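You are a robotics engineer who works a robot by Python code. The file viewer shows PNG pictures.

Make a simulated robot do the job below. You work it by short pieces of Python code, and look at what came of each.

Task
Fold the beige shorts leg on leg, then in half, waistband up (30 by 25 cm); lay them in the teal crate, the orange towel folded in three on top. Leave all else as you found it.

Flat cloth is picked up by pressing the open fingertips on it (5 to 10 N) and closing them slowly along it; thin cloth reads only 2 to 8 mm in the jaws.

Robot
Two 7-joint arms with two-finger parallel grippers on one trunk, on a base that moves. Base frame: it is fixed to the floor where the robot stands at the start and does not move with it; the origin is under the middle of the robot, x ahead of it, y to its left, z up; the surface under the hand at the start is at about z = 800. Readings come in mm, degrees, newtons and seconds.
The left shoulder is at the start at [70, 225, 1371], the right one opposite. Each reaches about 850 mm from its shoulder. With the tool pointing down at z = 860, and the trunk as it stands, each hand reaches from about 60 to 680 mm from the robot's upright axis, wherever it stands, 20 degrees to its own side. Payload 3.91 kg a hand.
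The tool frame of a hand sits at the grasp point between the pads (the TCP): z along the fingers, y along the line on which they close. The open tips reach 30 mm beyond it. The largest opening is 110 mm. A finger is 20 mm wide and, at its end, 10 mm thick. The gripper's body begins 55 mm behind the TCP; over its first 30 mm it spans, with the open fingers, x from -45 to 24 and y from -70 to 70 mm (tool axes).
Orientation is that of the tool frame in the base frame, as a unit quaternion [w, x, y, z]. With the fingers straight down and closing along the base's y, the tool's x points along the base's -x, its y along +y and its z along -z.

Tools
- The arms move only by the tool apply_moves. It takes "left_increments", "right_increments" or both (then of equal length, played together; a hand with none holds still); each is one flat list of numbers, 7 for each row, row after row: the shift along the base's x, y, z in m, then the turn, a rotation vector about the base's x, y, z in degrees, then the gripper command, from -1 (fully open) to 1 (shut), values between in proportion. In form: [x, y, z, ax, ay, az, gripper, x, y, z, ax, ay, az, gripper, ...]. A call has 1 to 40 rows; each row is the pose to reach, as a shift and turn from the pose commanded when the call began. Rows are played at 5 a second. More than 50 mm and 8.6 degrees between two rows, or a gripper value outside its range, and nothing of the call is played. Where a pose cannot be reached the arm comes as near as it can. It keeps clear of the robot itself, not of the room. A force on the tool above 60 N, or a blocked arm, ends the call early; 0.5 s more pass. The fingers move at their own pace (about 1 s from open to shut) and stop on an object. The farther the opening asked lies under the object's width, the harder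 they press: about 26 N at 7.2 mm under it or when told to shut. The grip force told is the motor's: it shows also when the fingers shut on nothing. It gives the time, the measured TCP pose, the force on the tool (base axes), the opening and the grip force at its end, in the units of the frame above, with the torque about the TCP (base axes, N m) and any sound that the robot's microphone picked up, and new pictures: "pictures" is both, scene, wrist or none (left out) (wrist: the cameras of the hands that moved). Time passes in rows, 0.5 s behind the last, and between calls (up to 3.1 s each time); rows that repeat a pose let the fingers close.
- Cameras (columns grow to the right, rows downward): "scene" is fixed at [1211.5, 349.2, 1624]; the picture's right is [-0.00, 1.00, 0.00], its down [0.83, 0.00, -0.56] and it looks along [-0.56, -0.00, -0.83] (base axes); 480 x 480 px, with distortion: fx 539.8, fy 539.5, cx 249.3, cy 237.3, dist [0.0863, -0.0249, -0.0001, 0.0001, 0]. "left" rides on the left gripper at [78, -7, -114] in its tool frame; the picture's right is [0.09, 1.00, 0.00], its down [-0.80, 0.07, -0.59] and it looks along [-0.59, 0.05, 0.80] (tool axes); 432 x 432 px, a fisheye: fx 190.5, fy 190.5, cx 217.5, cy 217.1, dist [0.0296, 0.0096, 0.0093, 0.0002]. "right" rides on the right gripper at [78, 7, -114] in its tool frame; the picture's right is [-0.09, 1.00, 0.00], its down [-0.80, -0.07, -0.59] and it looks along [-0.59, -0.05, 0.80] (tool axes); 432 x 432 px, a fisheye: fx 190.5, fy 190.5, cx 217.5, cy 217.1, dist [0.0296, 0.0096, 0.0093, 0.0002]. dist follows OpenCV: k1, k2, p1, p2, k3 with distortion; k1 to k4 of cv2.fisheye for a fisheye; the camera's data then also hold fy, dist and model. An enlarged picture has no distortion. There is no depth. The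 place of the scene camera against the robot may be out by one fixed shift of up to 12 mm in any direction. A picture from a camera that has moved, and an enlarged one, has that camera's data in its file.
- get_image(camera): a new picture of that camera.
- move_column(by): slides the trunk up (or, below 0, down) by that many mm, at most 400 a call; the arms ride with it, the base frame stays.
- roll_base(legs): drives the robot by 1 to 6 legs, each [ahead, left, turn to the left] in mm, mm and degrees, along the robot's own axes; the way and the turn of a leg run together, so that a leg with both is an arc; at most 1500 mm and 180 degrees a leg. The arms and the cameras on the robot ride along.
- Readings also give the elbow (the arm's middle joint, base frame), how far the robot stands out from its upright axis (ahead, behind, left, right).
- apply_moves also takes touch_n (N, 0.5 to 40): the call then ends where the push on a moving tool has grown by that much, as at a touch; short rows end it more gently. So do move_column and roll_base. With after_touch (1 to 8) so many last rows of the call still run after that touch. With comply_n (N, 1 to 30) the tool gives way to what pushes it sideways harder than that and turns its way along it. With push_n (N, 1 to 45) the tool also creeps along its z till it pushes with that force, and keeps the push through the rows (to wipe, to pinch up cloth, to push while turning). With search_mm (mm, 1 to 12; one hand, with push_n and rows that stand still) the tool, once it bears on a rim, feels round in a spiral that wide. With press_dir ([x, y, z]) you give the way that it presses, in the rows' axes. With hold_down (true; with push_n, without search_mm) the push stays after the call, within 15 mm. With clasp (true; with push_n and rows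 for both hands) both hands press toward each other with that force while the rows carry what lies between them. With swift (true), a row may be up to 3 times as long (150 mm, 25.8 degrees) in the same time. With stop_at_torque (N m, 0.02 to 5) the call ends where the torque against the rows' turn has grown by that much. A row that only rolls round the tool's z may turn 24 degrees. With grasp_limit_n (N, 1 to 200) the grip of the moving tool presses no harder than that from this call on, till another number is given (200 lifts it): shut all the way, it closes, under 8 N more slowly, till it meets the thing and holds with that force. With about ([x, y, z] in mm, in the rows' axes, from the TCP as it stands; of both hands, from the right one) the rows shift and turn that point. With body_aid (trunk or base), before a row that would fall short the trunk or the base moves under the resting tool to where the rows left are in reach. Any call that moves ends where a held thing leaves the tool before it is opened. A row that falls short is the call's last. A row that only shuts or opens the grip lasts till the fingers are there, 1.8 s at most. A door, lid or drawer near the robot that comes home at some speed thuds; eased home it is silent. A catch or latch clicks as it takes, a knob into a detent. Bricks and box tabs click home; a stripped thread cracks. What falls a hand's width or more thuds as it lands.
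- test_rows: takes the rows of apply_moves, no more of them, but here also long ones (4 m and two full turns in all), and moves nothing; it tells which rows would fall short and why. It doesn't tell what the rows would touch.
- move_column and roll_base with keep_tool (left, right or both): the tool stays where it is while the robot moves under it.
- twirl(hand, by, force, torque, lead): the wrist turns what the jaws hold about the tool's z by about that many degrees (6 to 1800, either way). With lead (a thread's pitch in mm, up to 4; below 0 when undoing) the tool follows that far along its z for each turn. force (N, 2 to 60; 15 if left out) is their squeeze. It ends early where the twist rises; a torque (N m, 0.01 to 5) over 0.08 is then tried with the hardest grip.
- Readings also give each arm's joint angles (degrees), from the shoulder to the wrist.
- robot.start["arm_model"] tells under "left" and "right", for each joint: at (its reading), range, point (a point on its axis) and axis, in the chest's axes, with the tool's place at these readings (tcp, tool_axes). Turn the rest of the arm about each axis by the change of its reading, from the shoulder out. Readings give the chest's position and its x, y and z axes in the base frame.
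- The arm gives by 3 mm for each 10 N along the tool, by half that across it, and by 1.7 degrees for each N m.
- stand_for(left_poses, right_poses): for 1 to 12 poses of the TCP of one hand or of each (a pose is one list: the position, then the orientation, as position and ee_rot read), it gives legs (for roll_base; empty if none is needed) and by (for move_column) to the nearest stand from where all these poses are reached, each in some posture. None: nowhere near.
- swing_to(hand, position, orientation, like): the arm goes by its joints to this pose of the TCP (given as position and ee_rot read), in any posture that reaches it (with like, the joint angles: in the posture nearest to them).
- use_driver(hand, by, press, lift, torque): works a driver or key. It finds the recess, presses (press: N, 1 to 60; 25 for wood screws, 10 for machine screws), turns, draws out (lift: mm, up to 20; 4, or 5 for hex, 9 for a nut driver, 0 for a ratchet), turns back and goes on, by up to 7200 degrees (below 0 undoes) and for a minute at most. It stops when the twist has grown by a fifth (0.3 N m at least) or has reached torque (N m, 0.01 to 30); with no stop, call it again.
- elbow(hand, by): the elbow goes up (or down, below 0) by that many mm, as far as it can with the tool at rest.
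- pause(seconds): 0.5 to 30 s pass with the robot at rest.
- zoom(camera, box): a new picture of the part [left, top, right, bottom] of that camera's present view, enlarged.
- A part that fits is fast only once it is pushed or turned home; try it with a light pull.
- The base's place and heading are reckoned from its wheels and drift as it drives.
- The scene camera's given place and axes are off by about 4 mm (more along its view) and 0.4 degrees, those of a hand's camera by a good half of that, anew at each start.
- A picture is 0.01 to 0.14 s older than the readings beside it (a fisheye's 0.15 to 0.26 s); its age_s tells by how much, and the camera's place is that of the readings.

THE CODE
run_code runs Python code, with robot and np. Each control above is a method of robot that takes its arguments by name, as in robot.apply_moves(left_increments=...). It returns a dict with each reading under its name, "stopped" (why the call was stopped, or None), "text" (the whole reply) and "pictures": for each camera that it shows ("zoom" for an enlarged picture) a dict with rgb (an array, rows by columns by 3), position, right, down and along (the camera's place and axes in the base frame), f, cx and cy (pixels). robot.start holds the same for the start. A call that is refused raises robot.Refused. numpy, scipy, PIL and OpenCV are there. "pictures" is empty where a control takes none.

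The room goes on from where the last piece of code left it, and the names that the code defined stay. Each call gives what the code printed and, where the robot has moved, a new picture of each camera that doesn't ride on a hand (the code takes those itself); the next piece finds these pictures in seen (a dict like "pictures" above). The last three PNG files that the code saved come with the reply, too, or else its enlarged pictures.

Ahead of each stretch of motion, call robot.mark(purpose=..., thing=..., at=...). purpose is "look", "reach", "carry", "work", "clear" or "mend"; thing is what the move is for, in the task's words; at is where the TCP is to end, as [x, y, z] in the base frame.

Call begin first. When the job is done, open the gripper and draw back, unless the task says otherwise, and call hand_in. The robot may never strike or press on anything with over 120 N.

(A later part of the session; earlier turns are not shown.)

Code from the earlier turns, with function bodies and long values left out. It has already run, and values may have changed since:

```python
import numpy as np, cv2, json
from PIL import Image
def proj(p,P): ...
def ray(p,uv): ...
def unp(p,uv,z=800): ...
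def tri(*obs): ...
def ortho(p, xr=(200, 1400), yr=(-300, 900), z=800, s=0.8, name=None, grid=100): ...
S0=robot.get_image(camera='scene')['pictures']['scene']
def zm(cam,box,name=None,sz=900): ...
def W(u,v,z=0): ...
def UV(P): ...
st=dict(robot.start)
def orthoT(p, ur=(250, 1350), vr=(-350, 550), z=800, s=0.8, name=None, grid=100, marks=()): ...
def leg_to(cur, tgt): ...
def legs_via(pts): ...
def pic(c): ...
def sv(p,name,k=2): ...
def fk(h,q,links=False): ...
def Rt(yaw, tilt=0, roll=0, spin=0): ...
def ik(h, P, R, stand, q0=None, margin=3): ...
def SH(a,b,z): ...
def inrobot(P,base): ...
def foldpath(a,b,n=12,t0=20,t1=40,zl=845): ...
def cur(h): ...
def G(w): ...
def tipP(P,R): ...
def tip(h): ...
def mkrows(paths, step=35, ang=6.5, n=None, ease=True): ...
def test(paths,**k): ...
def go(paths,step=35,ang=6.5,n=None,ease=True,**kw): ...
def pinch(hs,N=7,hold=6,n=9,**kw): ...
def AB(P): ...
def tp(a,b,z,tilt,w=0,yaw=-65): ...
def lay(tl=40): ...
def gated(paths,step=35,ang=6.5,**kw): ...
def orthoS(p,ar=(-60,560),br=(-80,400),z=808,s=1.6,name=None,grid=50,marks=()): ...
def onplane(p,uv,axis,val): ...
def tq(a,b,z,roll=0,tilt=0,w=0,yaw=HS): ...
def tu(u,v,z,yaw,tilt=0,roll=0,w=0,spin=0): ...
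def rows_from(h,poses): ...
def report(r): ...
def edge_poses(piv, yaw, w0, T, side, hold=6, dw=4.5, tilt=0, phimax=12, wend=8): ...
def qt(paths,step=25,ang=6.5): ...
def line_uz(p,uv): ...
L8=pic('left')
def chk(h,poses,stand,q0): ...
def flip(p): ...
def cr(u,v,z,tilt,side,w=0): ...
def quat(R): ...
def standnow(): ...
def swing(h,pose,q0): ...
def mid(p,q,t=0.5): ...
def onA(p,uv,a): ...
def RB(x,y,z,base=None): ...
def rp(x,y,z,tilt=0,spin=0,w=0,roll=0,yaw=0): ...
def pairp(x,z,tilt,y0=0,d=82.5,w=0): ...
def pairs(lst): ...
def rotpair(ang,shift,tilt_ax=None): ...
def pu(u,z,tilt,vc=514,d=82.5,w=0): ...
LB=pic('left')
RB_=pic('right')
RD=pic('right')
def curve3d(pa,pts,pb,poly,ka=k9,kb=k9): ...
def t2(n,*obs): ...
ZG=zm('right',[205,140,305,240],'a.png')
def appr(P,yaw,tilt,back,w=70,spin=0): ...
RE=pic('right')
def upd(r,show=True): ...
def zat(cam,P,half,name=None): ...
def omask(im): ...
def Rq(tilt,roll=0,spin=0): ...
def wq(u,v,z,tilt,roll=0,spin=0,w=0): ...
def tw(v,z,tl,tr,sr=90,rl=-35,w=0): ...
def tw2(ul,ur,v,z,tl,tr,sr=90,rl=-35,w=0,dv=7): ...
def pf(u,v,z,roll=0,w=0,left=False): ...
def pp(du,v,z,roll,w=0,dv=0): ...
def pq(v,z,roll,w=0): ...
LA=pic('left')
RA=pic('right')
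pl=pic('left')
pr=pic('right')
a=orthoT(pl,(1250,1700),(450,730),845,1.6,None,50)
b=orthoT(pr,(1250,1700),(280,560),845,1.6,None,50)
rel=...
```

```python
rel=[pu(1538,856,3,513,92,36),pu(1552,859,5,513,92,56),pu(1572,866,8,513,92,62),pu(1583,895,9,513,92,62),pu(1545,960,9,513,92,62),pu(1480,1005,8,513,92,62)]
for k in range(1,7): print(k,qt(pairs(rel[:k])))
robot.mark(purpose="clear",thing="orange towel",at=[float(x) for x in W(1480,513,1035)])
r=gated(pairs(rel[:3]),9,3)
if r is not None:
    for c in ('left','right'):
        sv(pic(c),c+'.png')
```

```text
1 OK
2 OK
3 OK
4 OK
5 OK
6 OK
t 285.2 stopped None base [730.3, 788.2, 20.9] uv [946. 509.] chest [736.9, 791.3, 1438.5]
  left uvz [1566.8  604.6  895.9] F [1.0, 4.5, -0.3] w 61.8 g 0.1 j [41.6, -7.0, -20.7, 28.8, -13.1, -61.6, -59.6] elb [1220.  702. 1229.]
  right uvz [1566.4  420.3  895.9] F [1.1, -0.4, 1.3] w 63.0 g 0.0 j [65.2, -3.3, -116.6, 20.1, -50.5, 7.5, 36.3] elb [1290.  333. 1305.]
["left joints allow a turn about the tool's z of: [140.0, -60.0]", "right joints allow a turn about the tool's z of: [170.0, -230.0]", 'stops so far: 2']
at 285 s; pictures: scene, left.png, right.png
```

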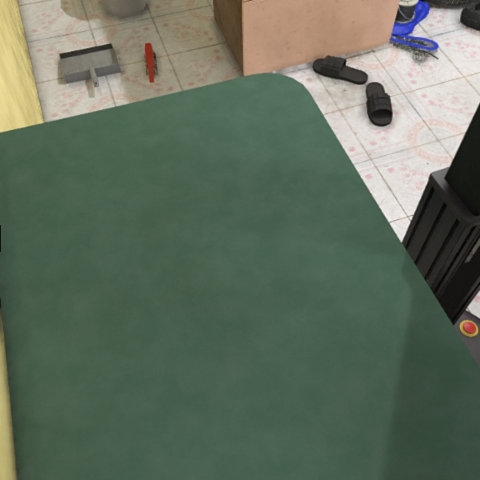

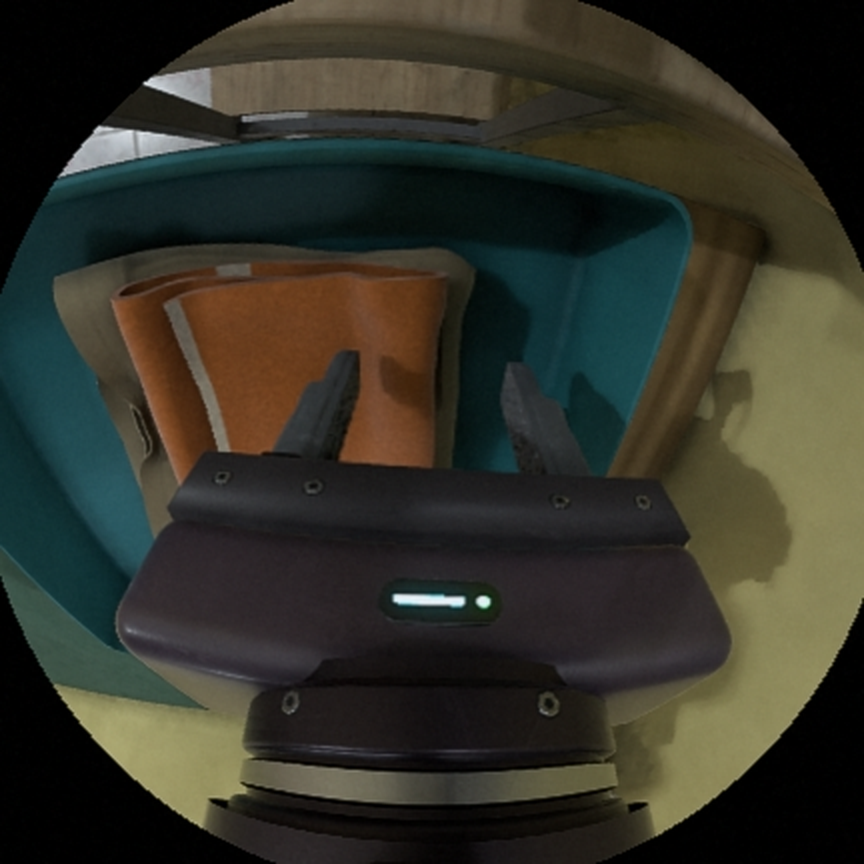

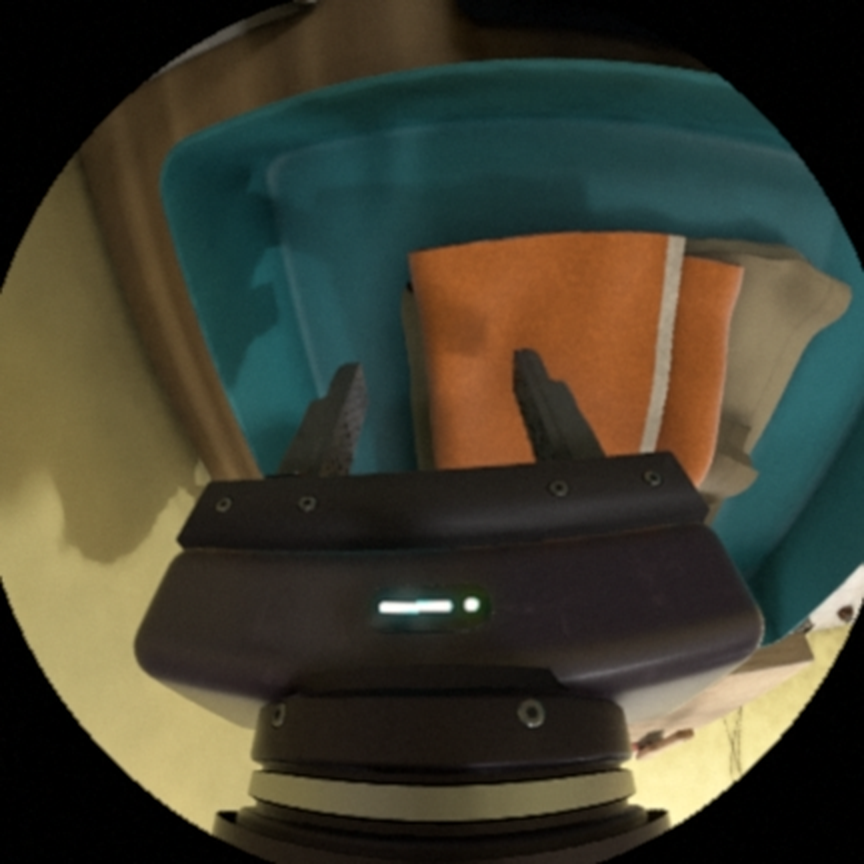

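```python
out=[pu(1555,895,9,513,92,70),pu(1480,945,9,513,92,90),pu(1420,1000,9,513,92,110),pu(1390,1035,10,513,92,110)]
robot.mark(purpose="clear",thing="orange towel",at=[float(x) for x in W(1385,513,1065)])
r=gated(pairs(out),25,6)
pl=pic('left');pr=pic('right')
sv(pl,'left.png');sv(pr,'right.png')
a=orthoT(pl,(1200,1720),(270,730),845,1.3,None,50);b=orthoT(pr,(1200,1720),(270,730),845,1.3,None,50)
Image.fromarray(np.hstack([a,b])).save('o.png')
```

```text
t 288.8 stopped None base [730.3, 788.2, 20.9] uv [946. 509.] chest [734.8, 789.9, 1438.8]
  left uvz [1384.9  604.6 1064.1] F [-0.2, 1.2, 0.9] w 109.9 g 0.0 j [0.4, -2.8, -17.3, 110.4, -24.0, -102.6, -52.0] elb [1029.  717. 1140.]
  right uvz [1381.4  420.8 1066.9] F [1.5, 0.6, 1.5] w 110.0 g 0.1 j [83.3, 33.9, -103.6, 109.0, -72.6, -20.4, 75.8] elb [1288.  147. 1404.]
["left joints allow a turn about the tool's z of: [60.0, -30.0]", "right joints allow a turn about the tool's z of: [100.0, -260.0]", 'stops so far: 2']
at 289 s; pictures: scene, left.png, right.png, o.png
```

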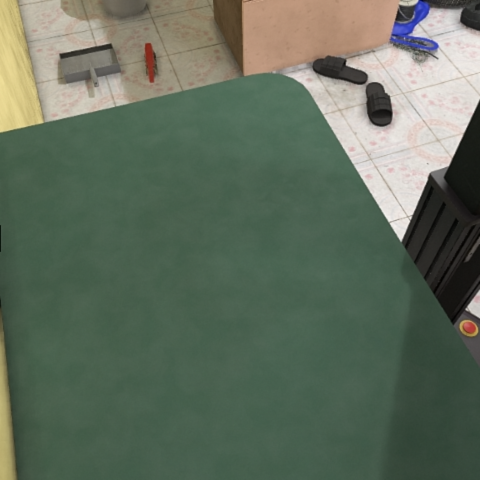

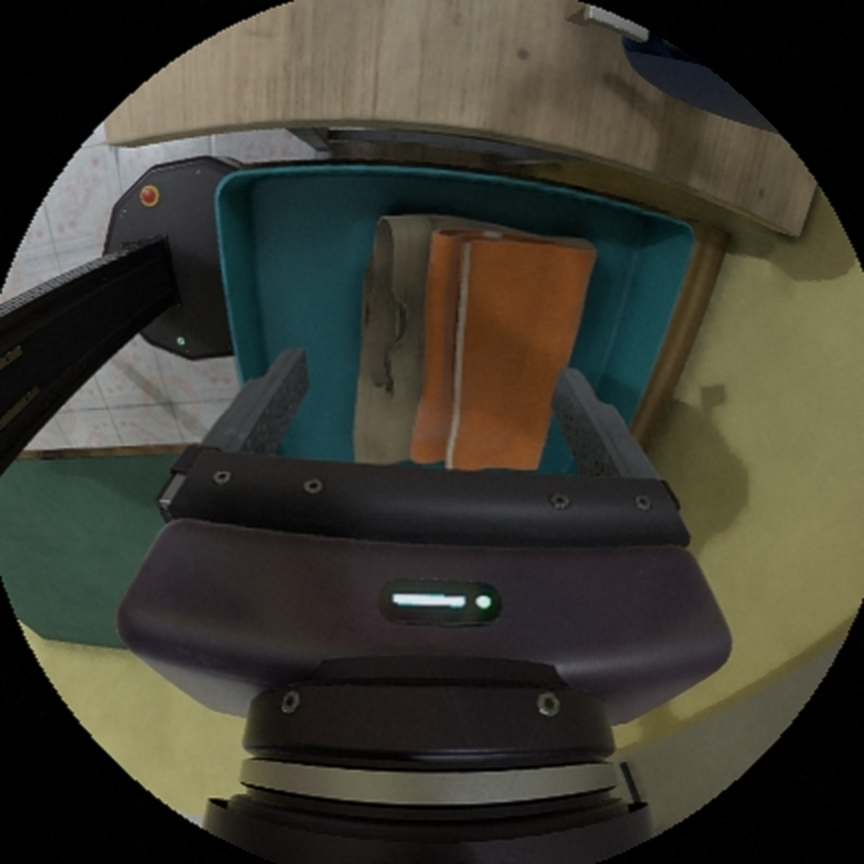

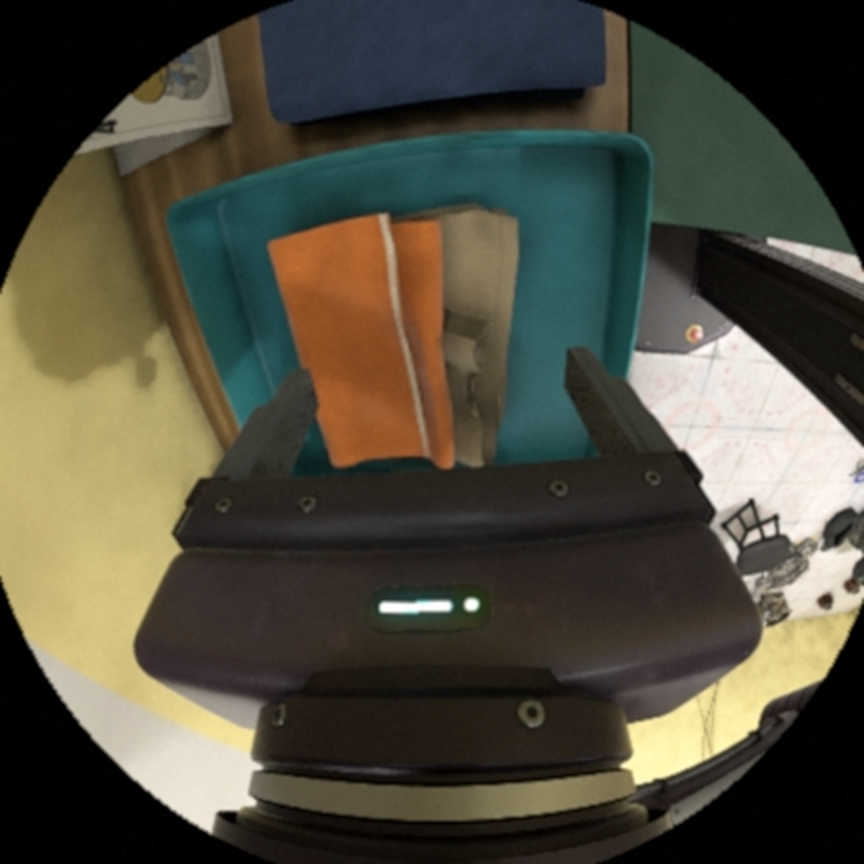

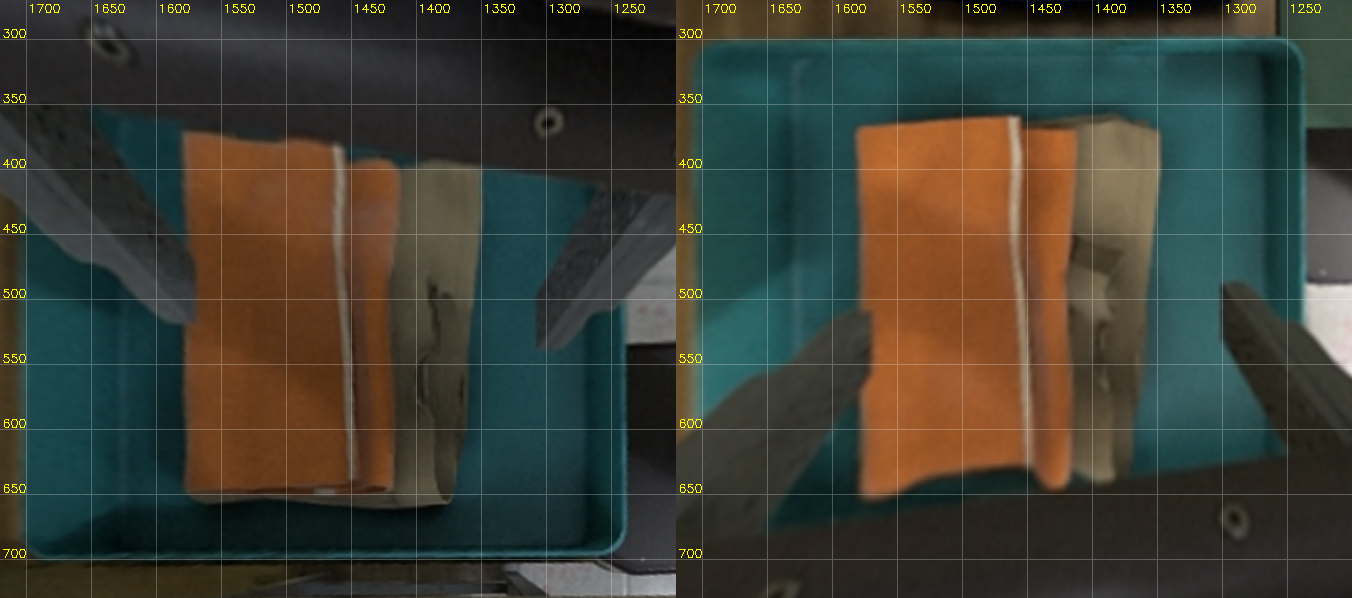

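```python
zl=zm('left',[155,90,315,250],'zl.png');zr=zm('right',[120,90,280,250],'zr.png')
```

```text
at 289 s; pictures: zl.png, zr.png
```

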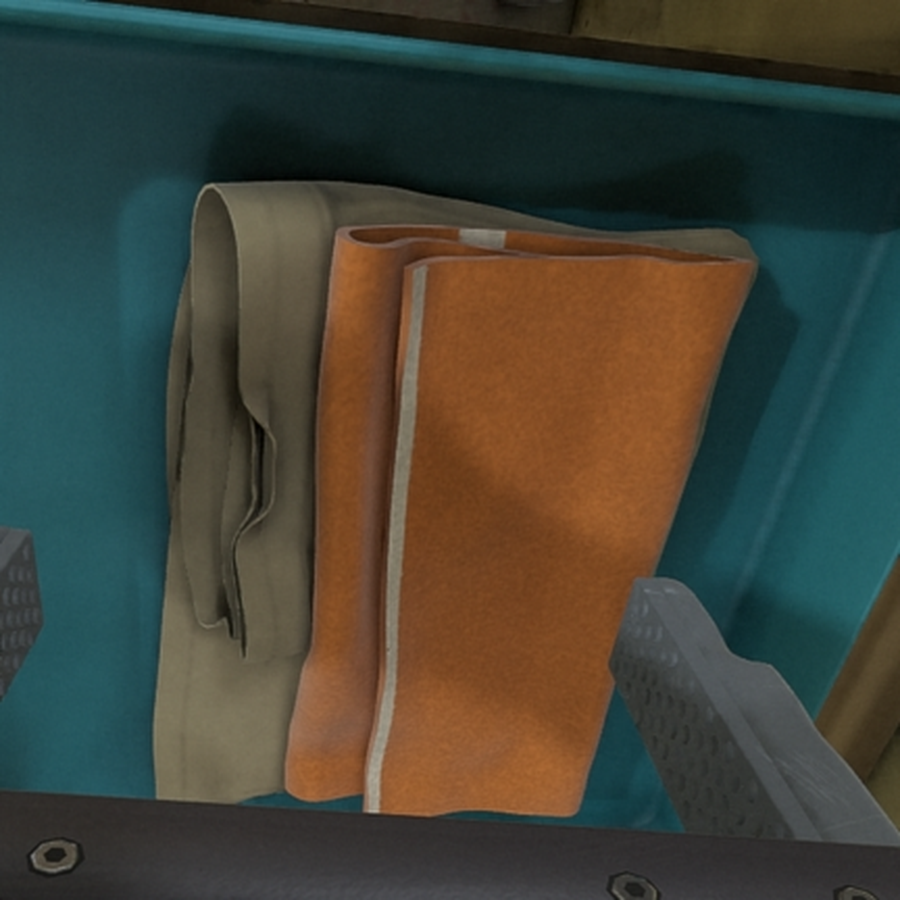

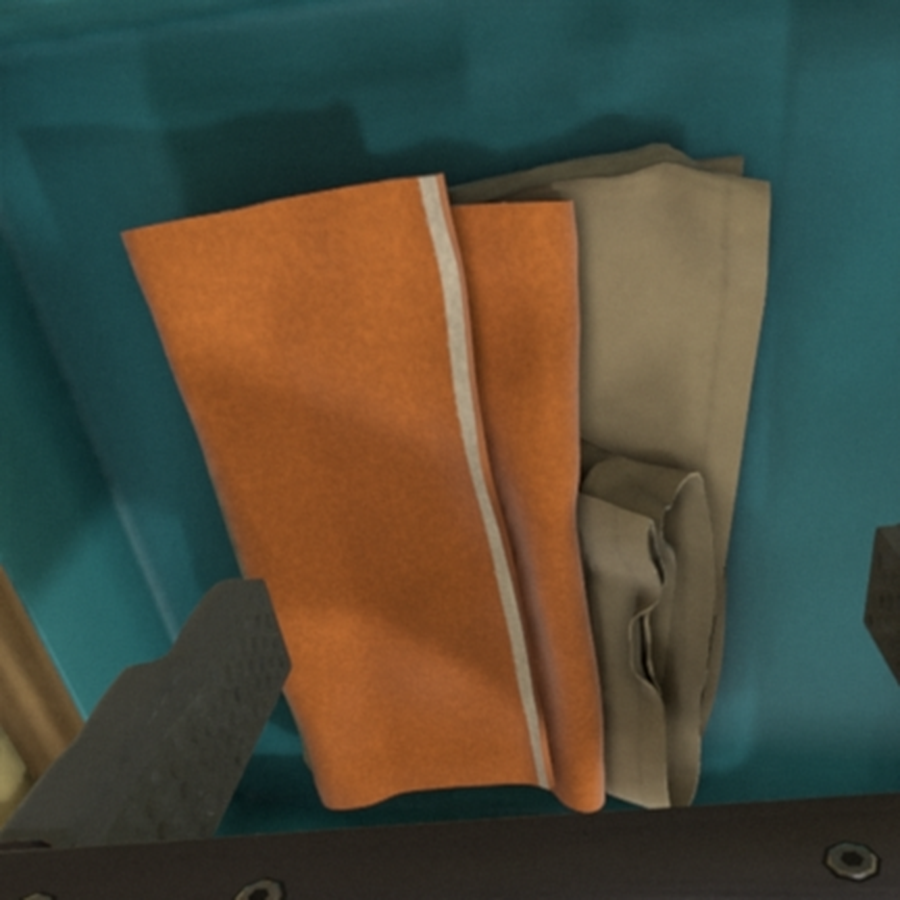

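```python
import os,glob,time
fs=sorted(glob.glob('*.png'),key=os.path.getmtime)
print([(f,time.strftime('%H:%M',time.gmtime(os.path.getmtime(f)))) for f in fs])
names=[k for k,v in globals().items() if isinstance(v,dict) and 'rgb' in v]
for k in names:
    v=globals()[k]; print(k,v['rgb'].shape,np.round(UV(np.array(v['position']))),np.round(v['along'],2),v.get('model'))
z=zm('right',[20,0,140,120],'zr.png')
```

```text
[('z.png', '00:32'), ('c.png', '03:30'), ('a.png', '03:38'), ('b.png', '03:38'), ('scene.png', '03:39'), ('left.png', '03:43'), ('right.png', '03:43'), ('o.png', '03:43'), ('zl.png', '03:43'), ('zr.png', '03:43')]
p (480, 480, 3) [1259.  -62. 1624.] [-0.56 -0.   -0.83] None
S0 (480, 480, 3) [1259.  -62. 1624.] [-0.56 -0.   -0.83] radial
L0 (432, 432, 3) [ 430.  316. 1069.] [ 0.59  0.05 -0.8 ] fisheye
R0 (432, 432, 3) [ 289.  -78. 1054.] [ 0.59 -0.05 -0.8 ] fisheye
ZR (432, 432, 3) [ 289.  -78. 1054.] [ 0.59 -0.05 -0.8 ] None
ZL (432, 432, 3) [1086.  107. 1141.] [-0.51 -0.32 -0.8 ] None
ZT (480, 480, 3) [1259.  -62. 1624.] [-0.56 -0.   -0.83] None
L1 (432, 432, 3) [ 639.  848. 1069.] [ 0.58 -0.11 -0.81] fisheye
R1 (432, 432, 3) [ 397.  507. 1054.] [ 0.55 -0.21 -0.81] fisheye
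S1 (480, 480, 3) [1259.  -62. 1624.] [-0.56 -0.   -0.83] radial
ZR1 (432, 432, 3) [ 397.  507. 1054.] [ 0.55 -0.21 -0.81] None
ZS1 (480, 480, 3) [1259.  -62. 1624.] [-0.56 -0.   -0.83] None
L2 (432, 432, 3) [1062.  188. 1069.] [ 0.24 -0.54 -0.81] fisheye
R2 (432, 432, 3) [ 646.  195. 1054.] [ 0.14 -0.58 -0.81] fisheye
ZT2 (432, 432, 3) [1062.  188. 1069.] [ 0.24 -0.54 -0.81] None
L3 (432, 432, 3) [ 860. -128.  970.] [ 0.36 -0.69 -0.62] fisheye
R3 (432, 432, 3) [470. -87. 982.] [ 0.23 -0.66 -0.71] fisheye
S4 (480, 480, 3) [1259.  -62. 1624.] [-0.56 -0.   -0.83] None
S5 (480, 480, 3) [1259.  -62. 1624.] [-0.56 -0.   -0.83] radial
ZL5 (432, 432, 3) [766. 522. 891.] [ 0.44 -0.81  0.38] None
ZR5 (432, 432, 3) [408. 381. 965.] [ 0.37 -0.93 -0.02] None
ZR6 (432, 432, 3) [408. 381. 965.] [ 0.37 -0.93 -0.02] None
ZL6 (432, 432, 3) [766. 522. 891.] [ 0.44 -0.81  0.38] None
R7 (432, 432, 3) [400. 174. 995.] [ 0.28 -0.52 -0.81] None
R8 (432, 432, 3) [ 884.  241. 1043.] [ 0.16 -0.58 -0.8 ] fisheye
L8 (432, 432, 3) [1138.  281. 1077.] [ 0.28 -0.67 -0.69] fisheye
ZC (432, 432, 3) [1138.  281. 1077.] [ 0.28 -0.67 -0.69] None
L9 (432, 432, 3) [ 655.    9. 1032.] [-0.22  0.55 -0.81] fisheye
R9 (432, 432, 3) [ 611.  326. 1033.] [ 0.31 -0.51 -0.8 ] fisheye
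Sx (480, 480, 3) [1259.  -62. 1624.] [-0.56 -0.   -0.83] radial
LA (432, 432, 3) [1348.  702. 1183.] [ 0.38 -0.49 -0.79] fisheye
RA (432, 432, 3) [1356.  360. 1185.] [-0.03  0.62 -0.78] fisheye
LB (432, 432, 3) [1461.  692. 1140.] [ 0.3  -0.52 -0.8 ] fisheye
RB_ (432, 432, 3) [1461.  335. 1142.] [-0.08  0.59 -0.8 ] fisheye
ZTa (480, 480, 3) [1259.  -62. 1624.] [-0.56 -0.   -0.83] None
ZTb (480, 480, 3) [1259.  -62. 1624.] [-0.56 -0.   -0.83] None
LC (432, 432, 3) [1086.  107. 1141.] [-0.51 -0.32 -0.8 ] fisheye
ZR_ (432, 432, 3) [ 730.   94. 1142.] [ 0.59  0.1  -0.8 ] None
RD (432, 432, 3) [797. 117. 925.] [ 0.94  0.27 -0.21] fisheye
ZRD (432, 432, 3) [797. 117. 925.] [ 0.94  0.27 -0.21] None
ZRE (432, 432, 3) [797. 117. 925.] [ 0.94  0.27 -0.21] None
LD (432, 432, 3) [1168.  312. 1175.] [-0.07 -0.66 -0.75] fisheye
ZLE (432, 432, 3) [1168.  312. 1175.] [-0.07 -0.66 -0.75] None
Z (432, 432, 3) [904. 254. 882.] [ 1.    0.01 -0.1 ] None
ZS (480, 480, 3) [1259.  -62. 1624.] [-0.56 -0.   -0.83] None
ZRF (432, 432, 3) [ 803.  222. 1437.] [ 0.77 -0.42 -0.48] None
ZLF (432, 432, 3) [1168.  311. 1295.] [-0.07 -0.66 -0.75] None
ZG (432, 432, 3) [ 803.  222. 1437.] [ 0.77 -0.42 -0.48] None
pl (432, 432, 3) [1358.  682. 1174.] [ 0.38 -0.5  -0.78] fisheye
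pr (432, 432, 3) [1356.  341. 1177.] [-0.02  0.62 -0.78] fisheye
LE (432, 432, 3) [1107.  323. 1234.] [-0.02 -0.96 -0.27] fisheye
RE (432, 432, 3) [ 844.  157. 1438.] [ 0.69 -0.53 -0.48] fisheye
ZA (432, 432, 3) [1107.  323. 1234.] [-0.02 -0.96 -0.27] None
ZB (432, 432, 3) [ 844.  157. 1438.] [ 0.69 -0.53 -0.48] None
ZA2 (432, 432, 3) [ 997.  281. 1134.] [ 0.08 -0.89  0.44] None
ZS2 (480, 480, 3) [1259.  -62. 1624.] [-0.56 -0.   -0.83] None
ZL2 (432, 432, 3) [ 997.  281. 1134.] [ 0.08 -0.89  0.44] None
ZL3 (432, 432, 3) [ 997.  281. 1134.] [ 0.08 -0.89  0.44] None
ZS3 (480, 480, 3) [1259.  -62. 1624.] [-0.56 -0.   -0.83] None
ZR3 (432, 432, 3) [ 889.   72. 1435.] [ 0.59 -0.66 -0.47] None
ZL4 (432, 432, 3) [894. 139. 974.] [-0.5  -0.66  0.56] None
ZR4 (432, 432, 3) [ 717.   72. 1434.] [ 0.59 -0.66 -0.47] None
ZS4 (480, 480, 3) [1259.  -62. 1624.] [-0.56 -0.   -0.83] None
ZS5 (480, 480, 3) [1259.  -62. 1624.] [-0.56 -0.   -0.83] None
ZL5b (432, 432, 3) [ 908.  114. 1324.] [-0.11 -0.97  0.2 ] None
ZR5b (432, 432, 3) [ 524.   91. 1412.] [ 0.78 -0.46 -0.42] None
Lx (432, 432, 3) [ 913.  432. 1015.] [-0.1  -0.99 -0.06] fisheye
Rx (432, 432, 3) [ 517.  368. 1105.] [ 0.71 -0.23 -0.66] fisheye
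zs (480, 480, 3) [1259.  -62. 1624.] [-0.56 -0.   -0.83] None
zr (432, 432, 3) [1356.  341. 1177.] [-0.02  0.62 -0.78] None
zl (432, 432, 3) [1358.  682. 1174.] [ 0.38 -0.5  -0.78] None
at 289 s; pictures: zr.png
```

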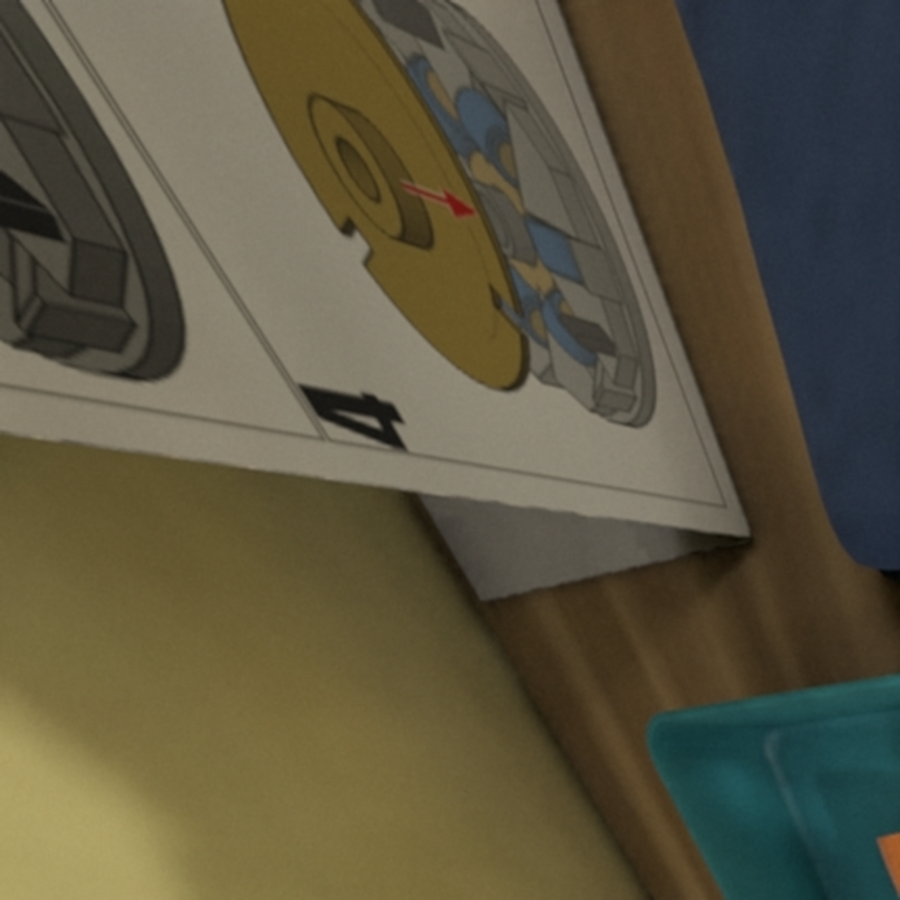

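```python
im=np.vstack([np.hstack([LA['rgb'],RA['rgb']]),np.hstack([pl['rgb'],pr['rgb']])])
Image.fromarray(im).resize((1300,1300),Image.LANCZOS).save('c.png')
Image.fromarray(np.hstack([S0['rgb'],pic('scene')['rgb']])).resize((1440,720),Image.LANCZOS).save('a.png')
```

```text
at 289 s; pictures: c.png, a.png
```

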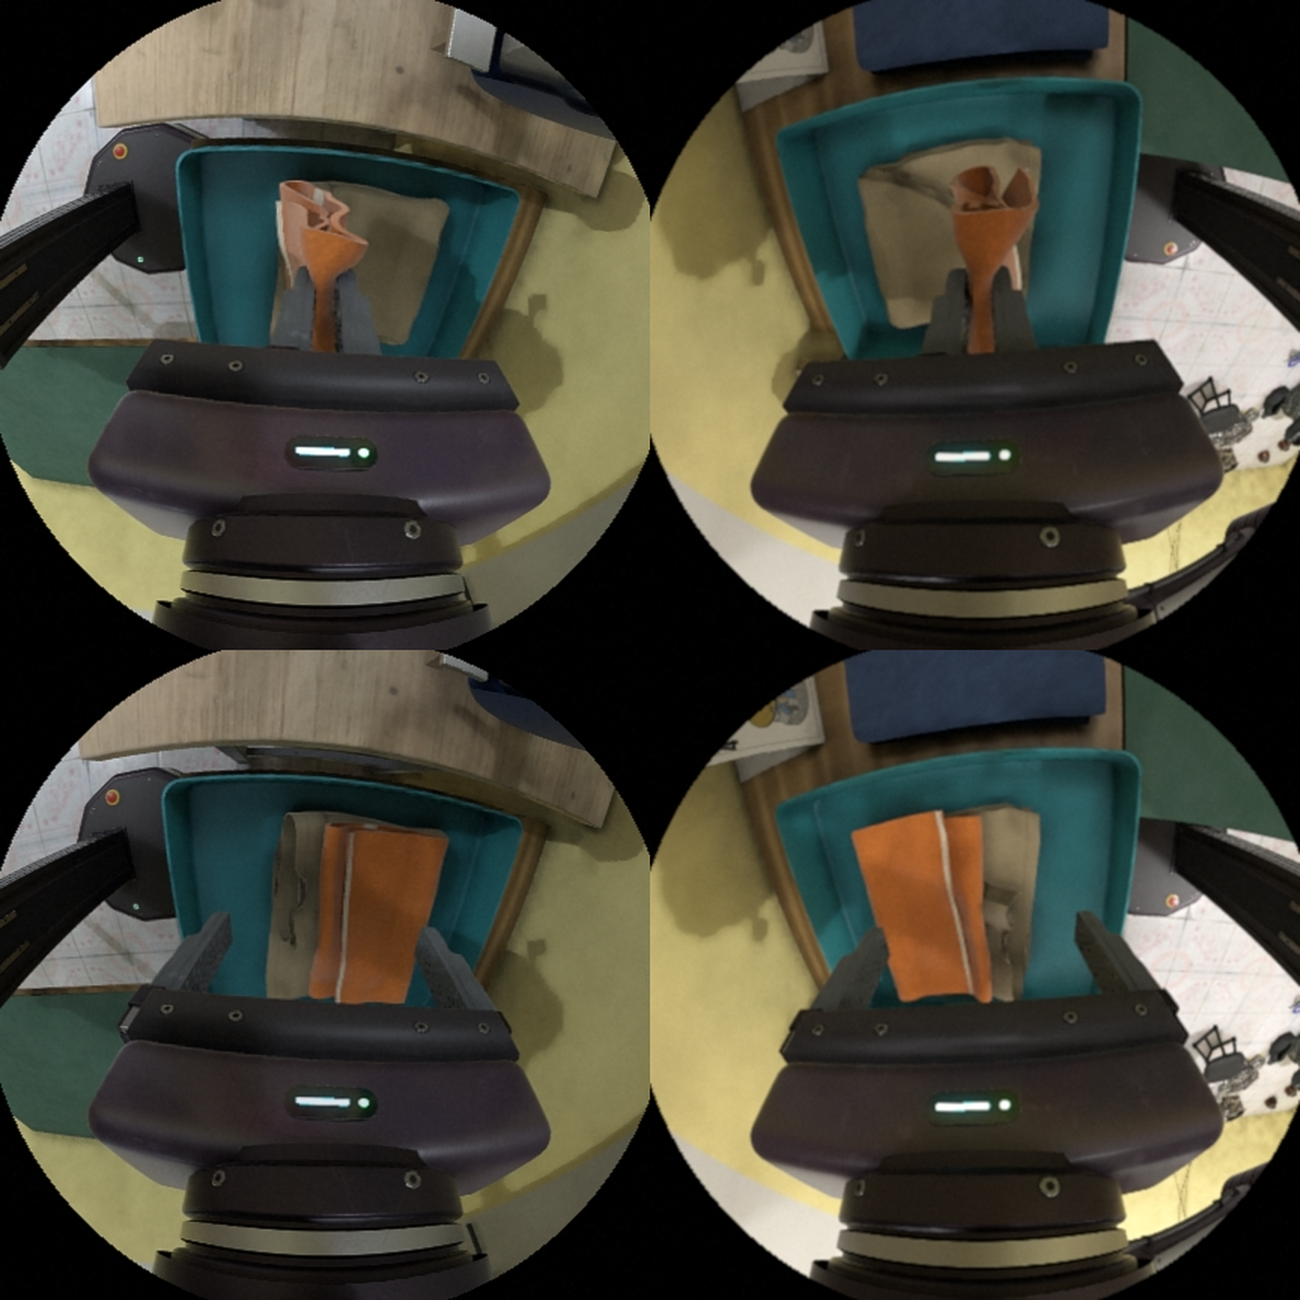

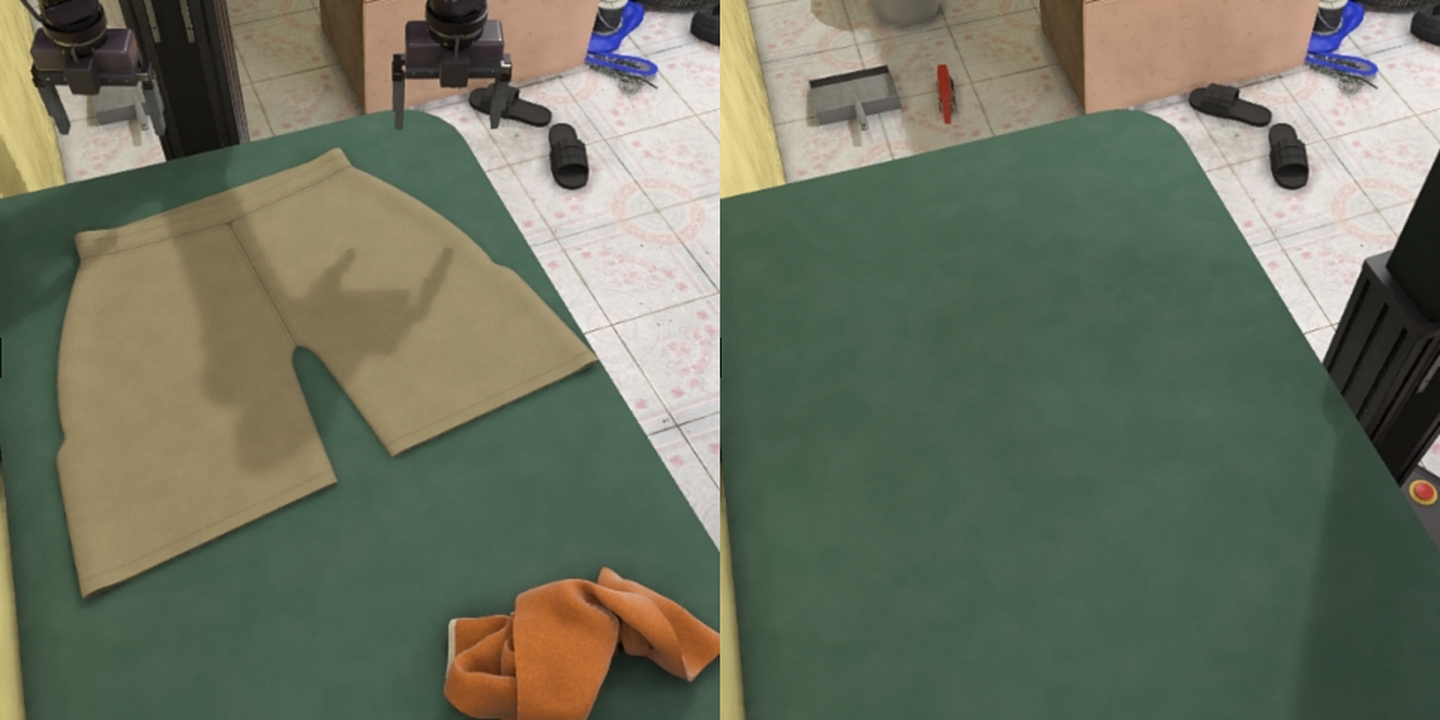

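```python
im=np.vstack([np.hstack([L8['rgb'],RB_['rgb'],LB['rgb']]),np.hstack([RD['rgb'],RE['rgb'],ZG['rgb']])])
Image.fromarray(im).resize((1700,1133),Image.LANCZOS).save('c.png')
```

```text
at 289 s; pictures: c.png
```

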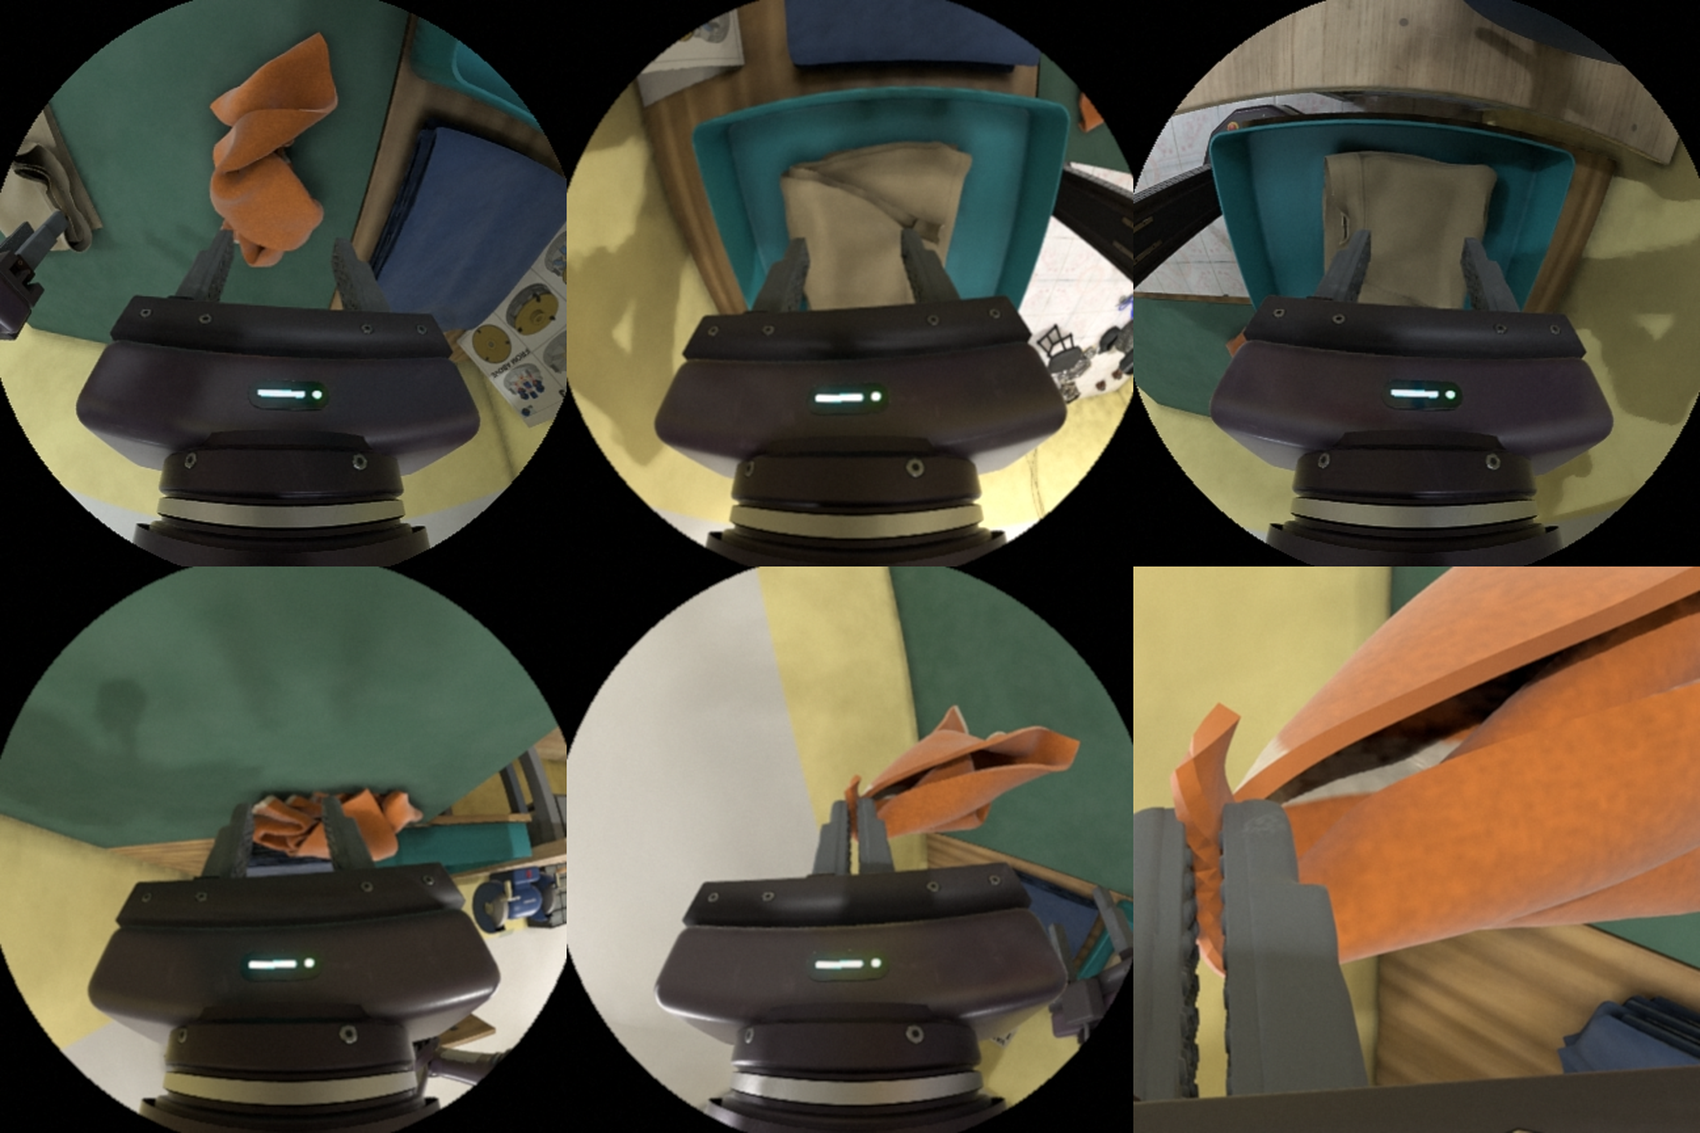

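Request:
hand_in()

```text
Handed in.
```

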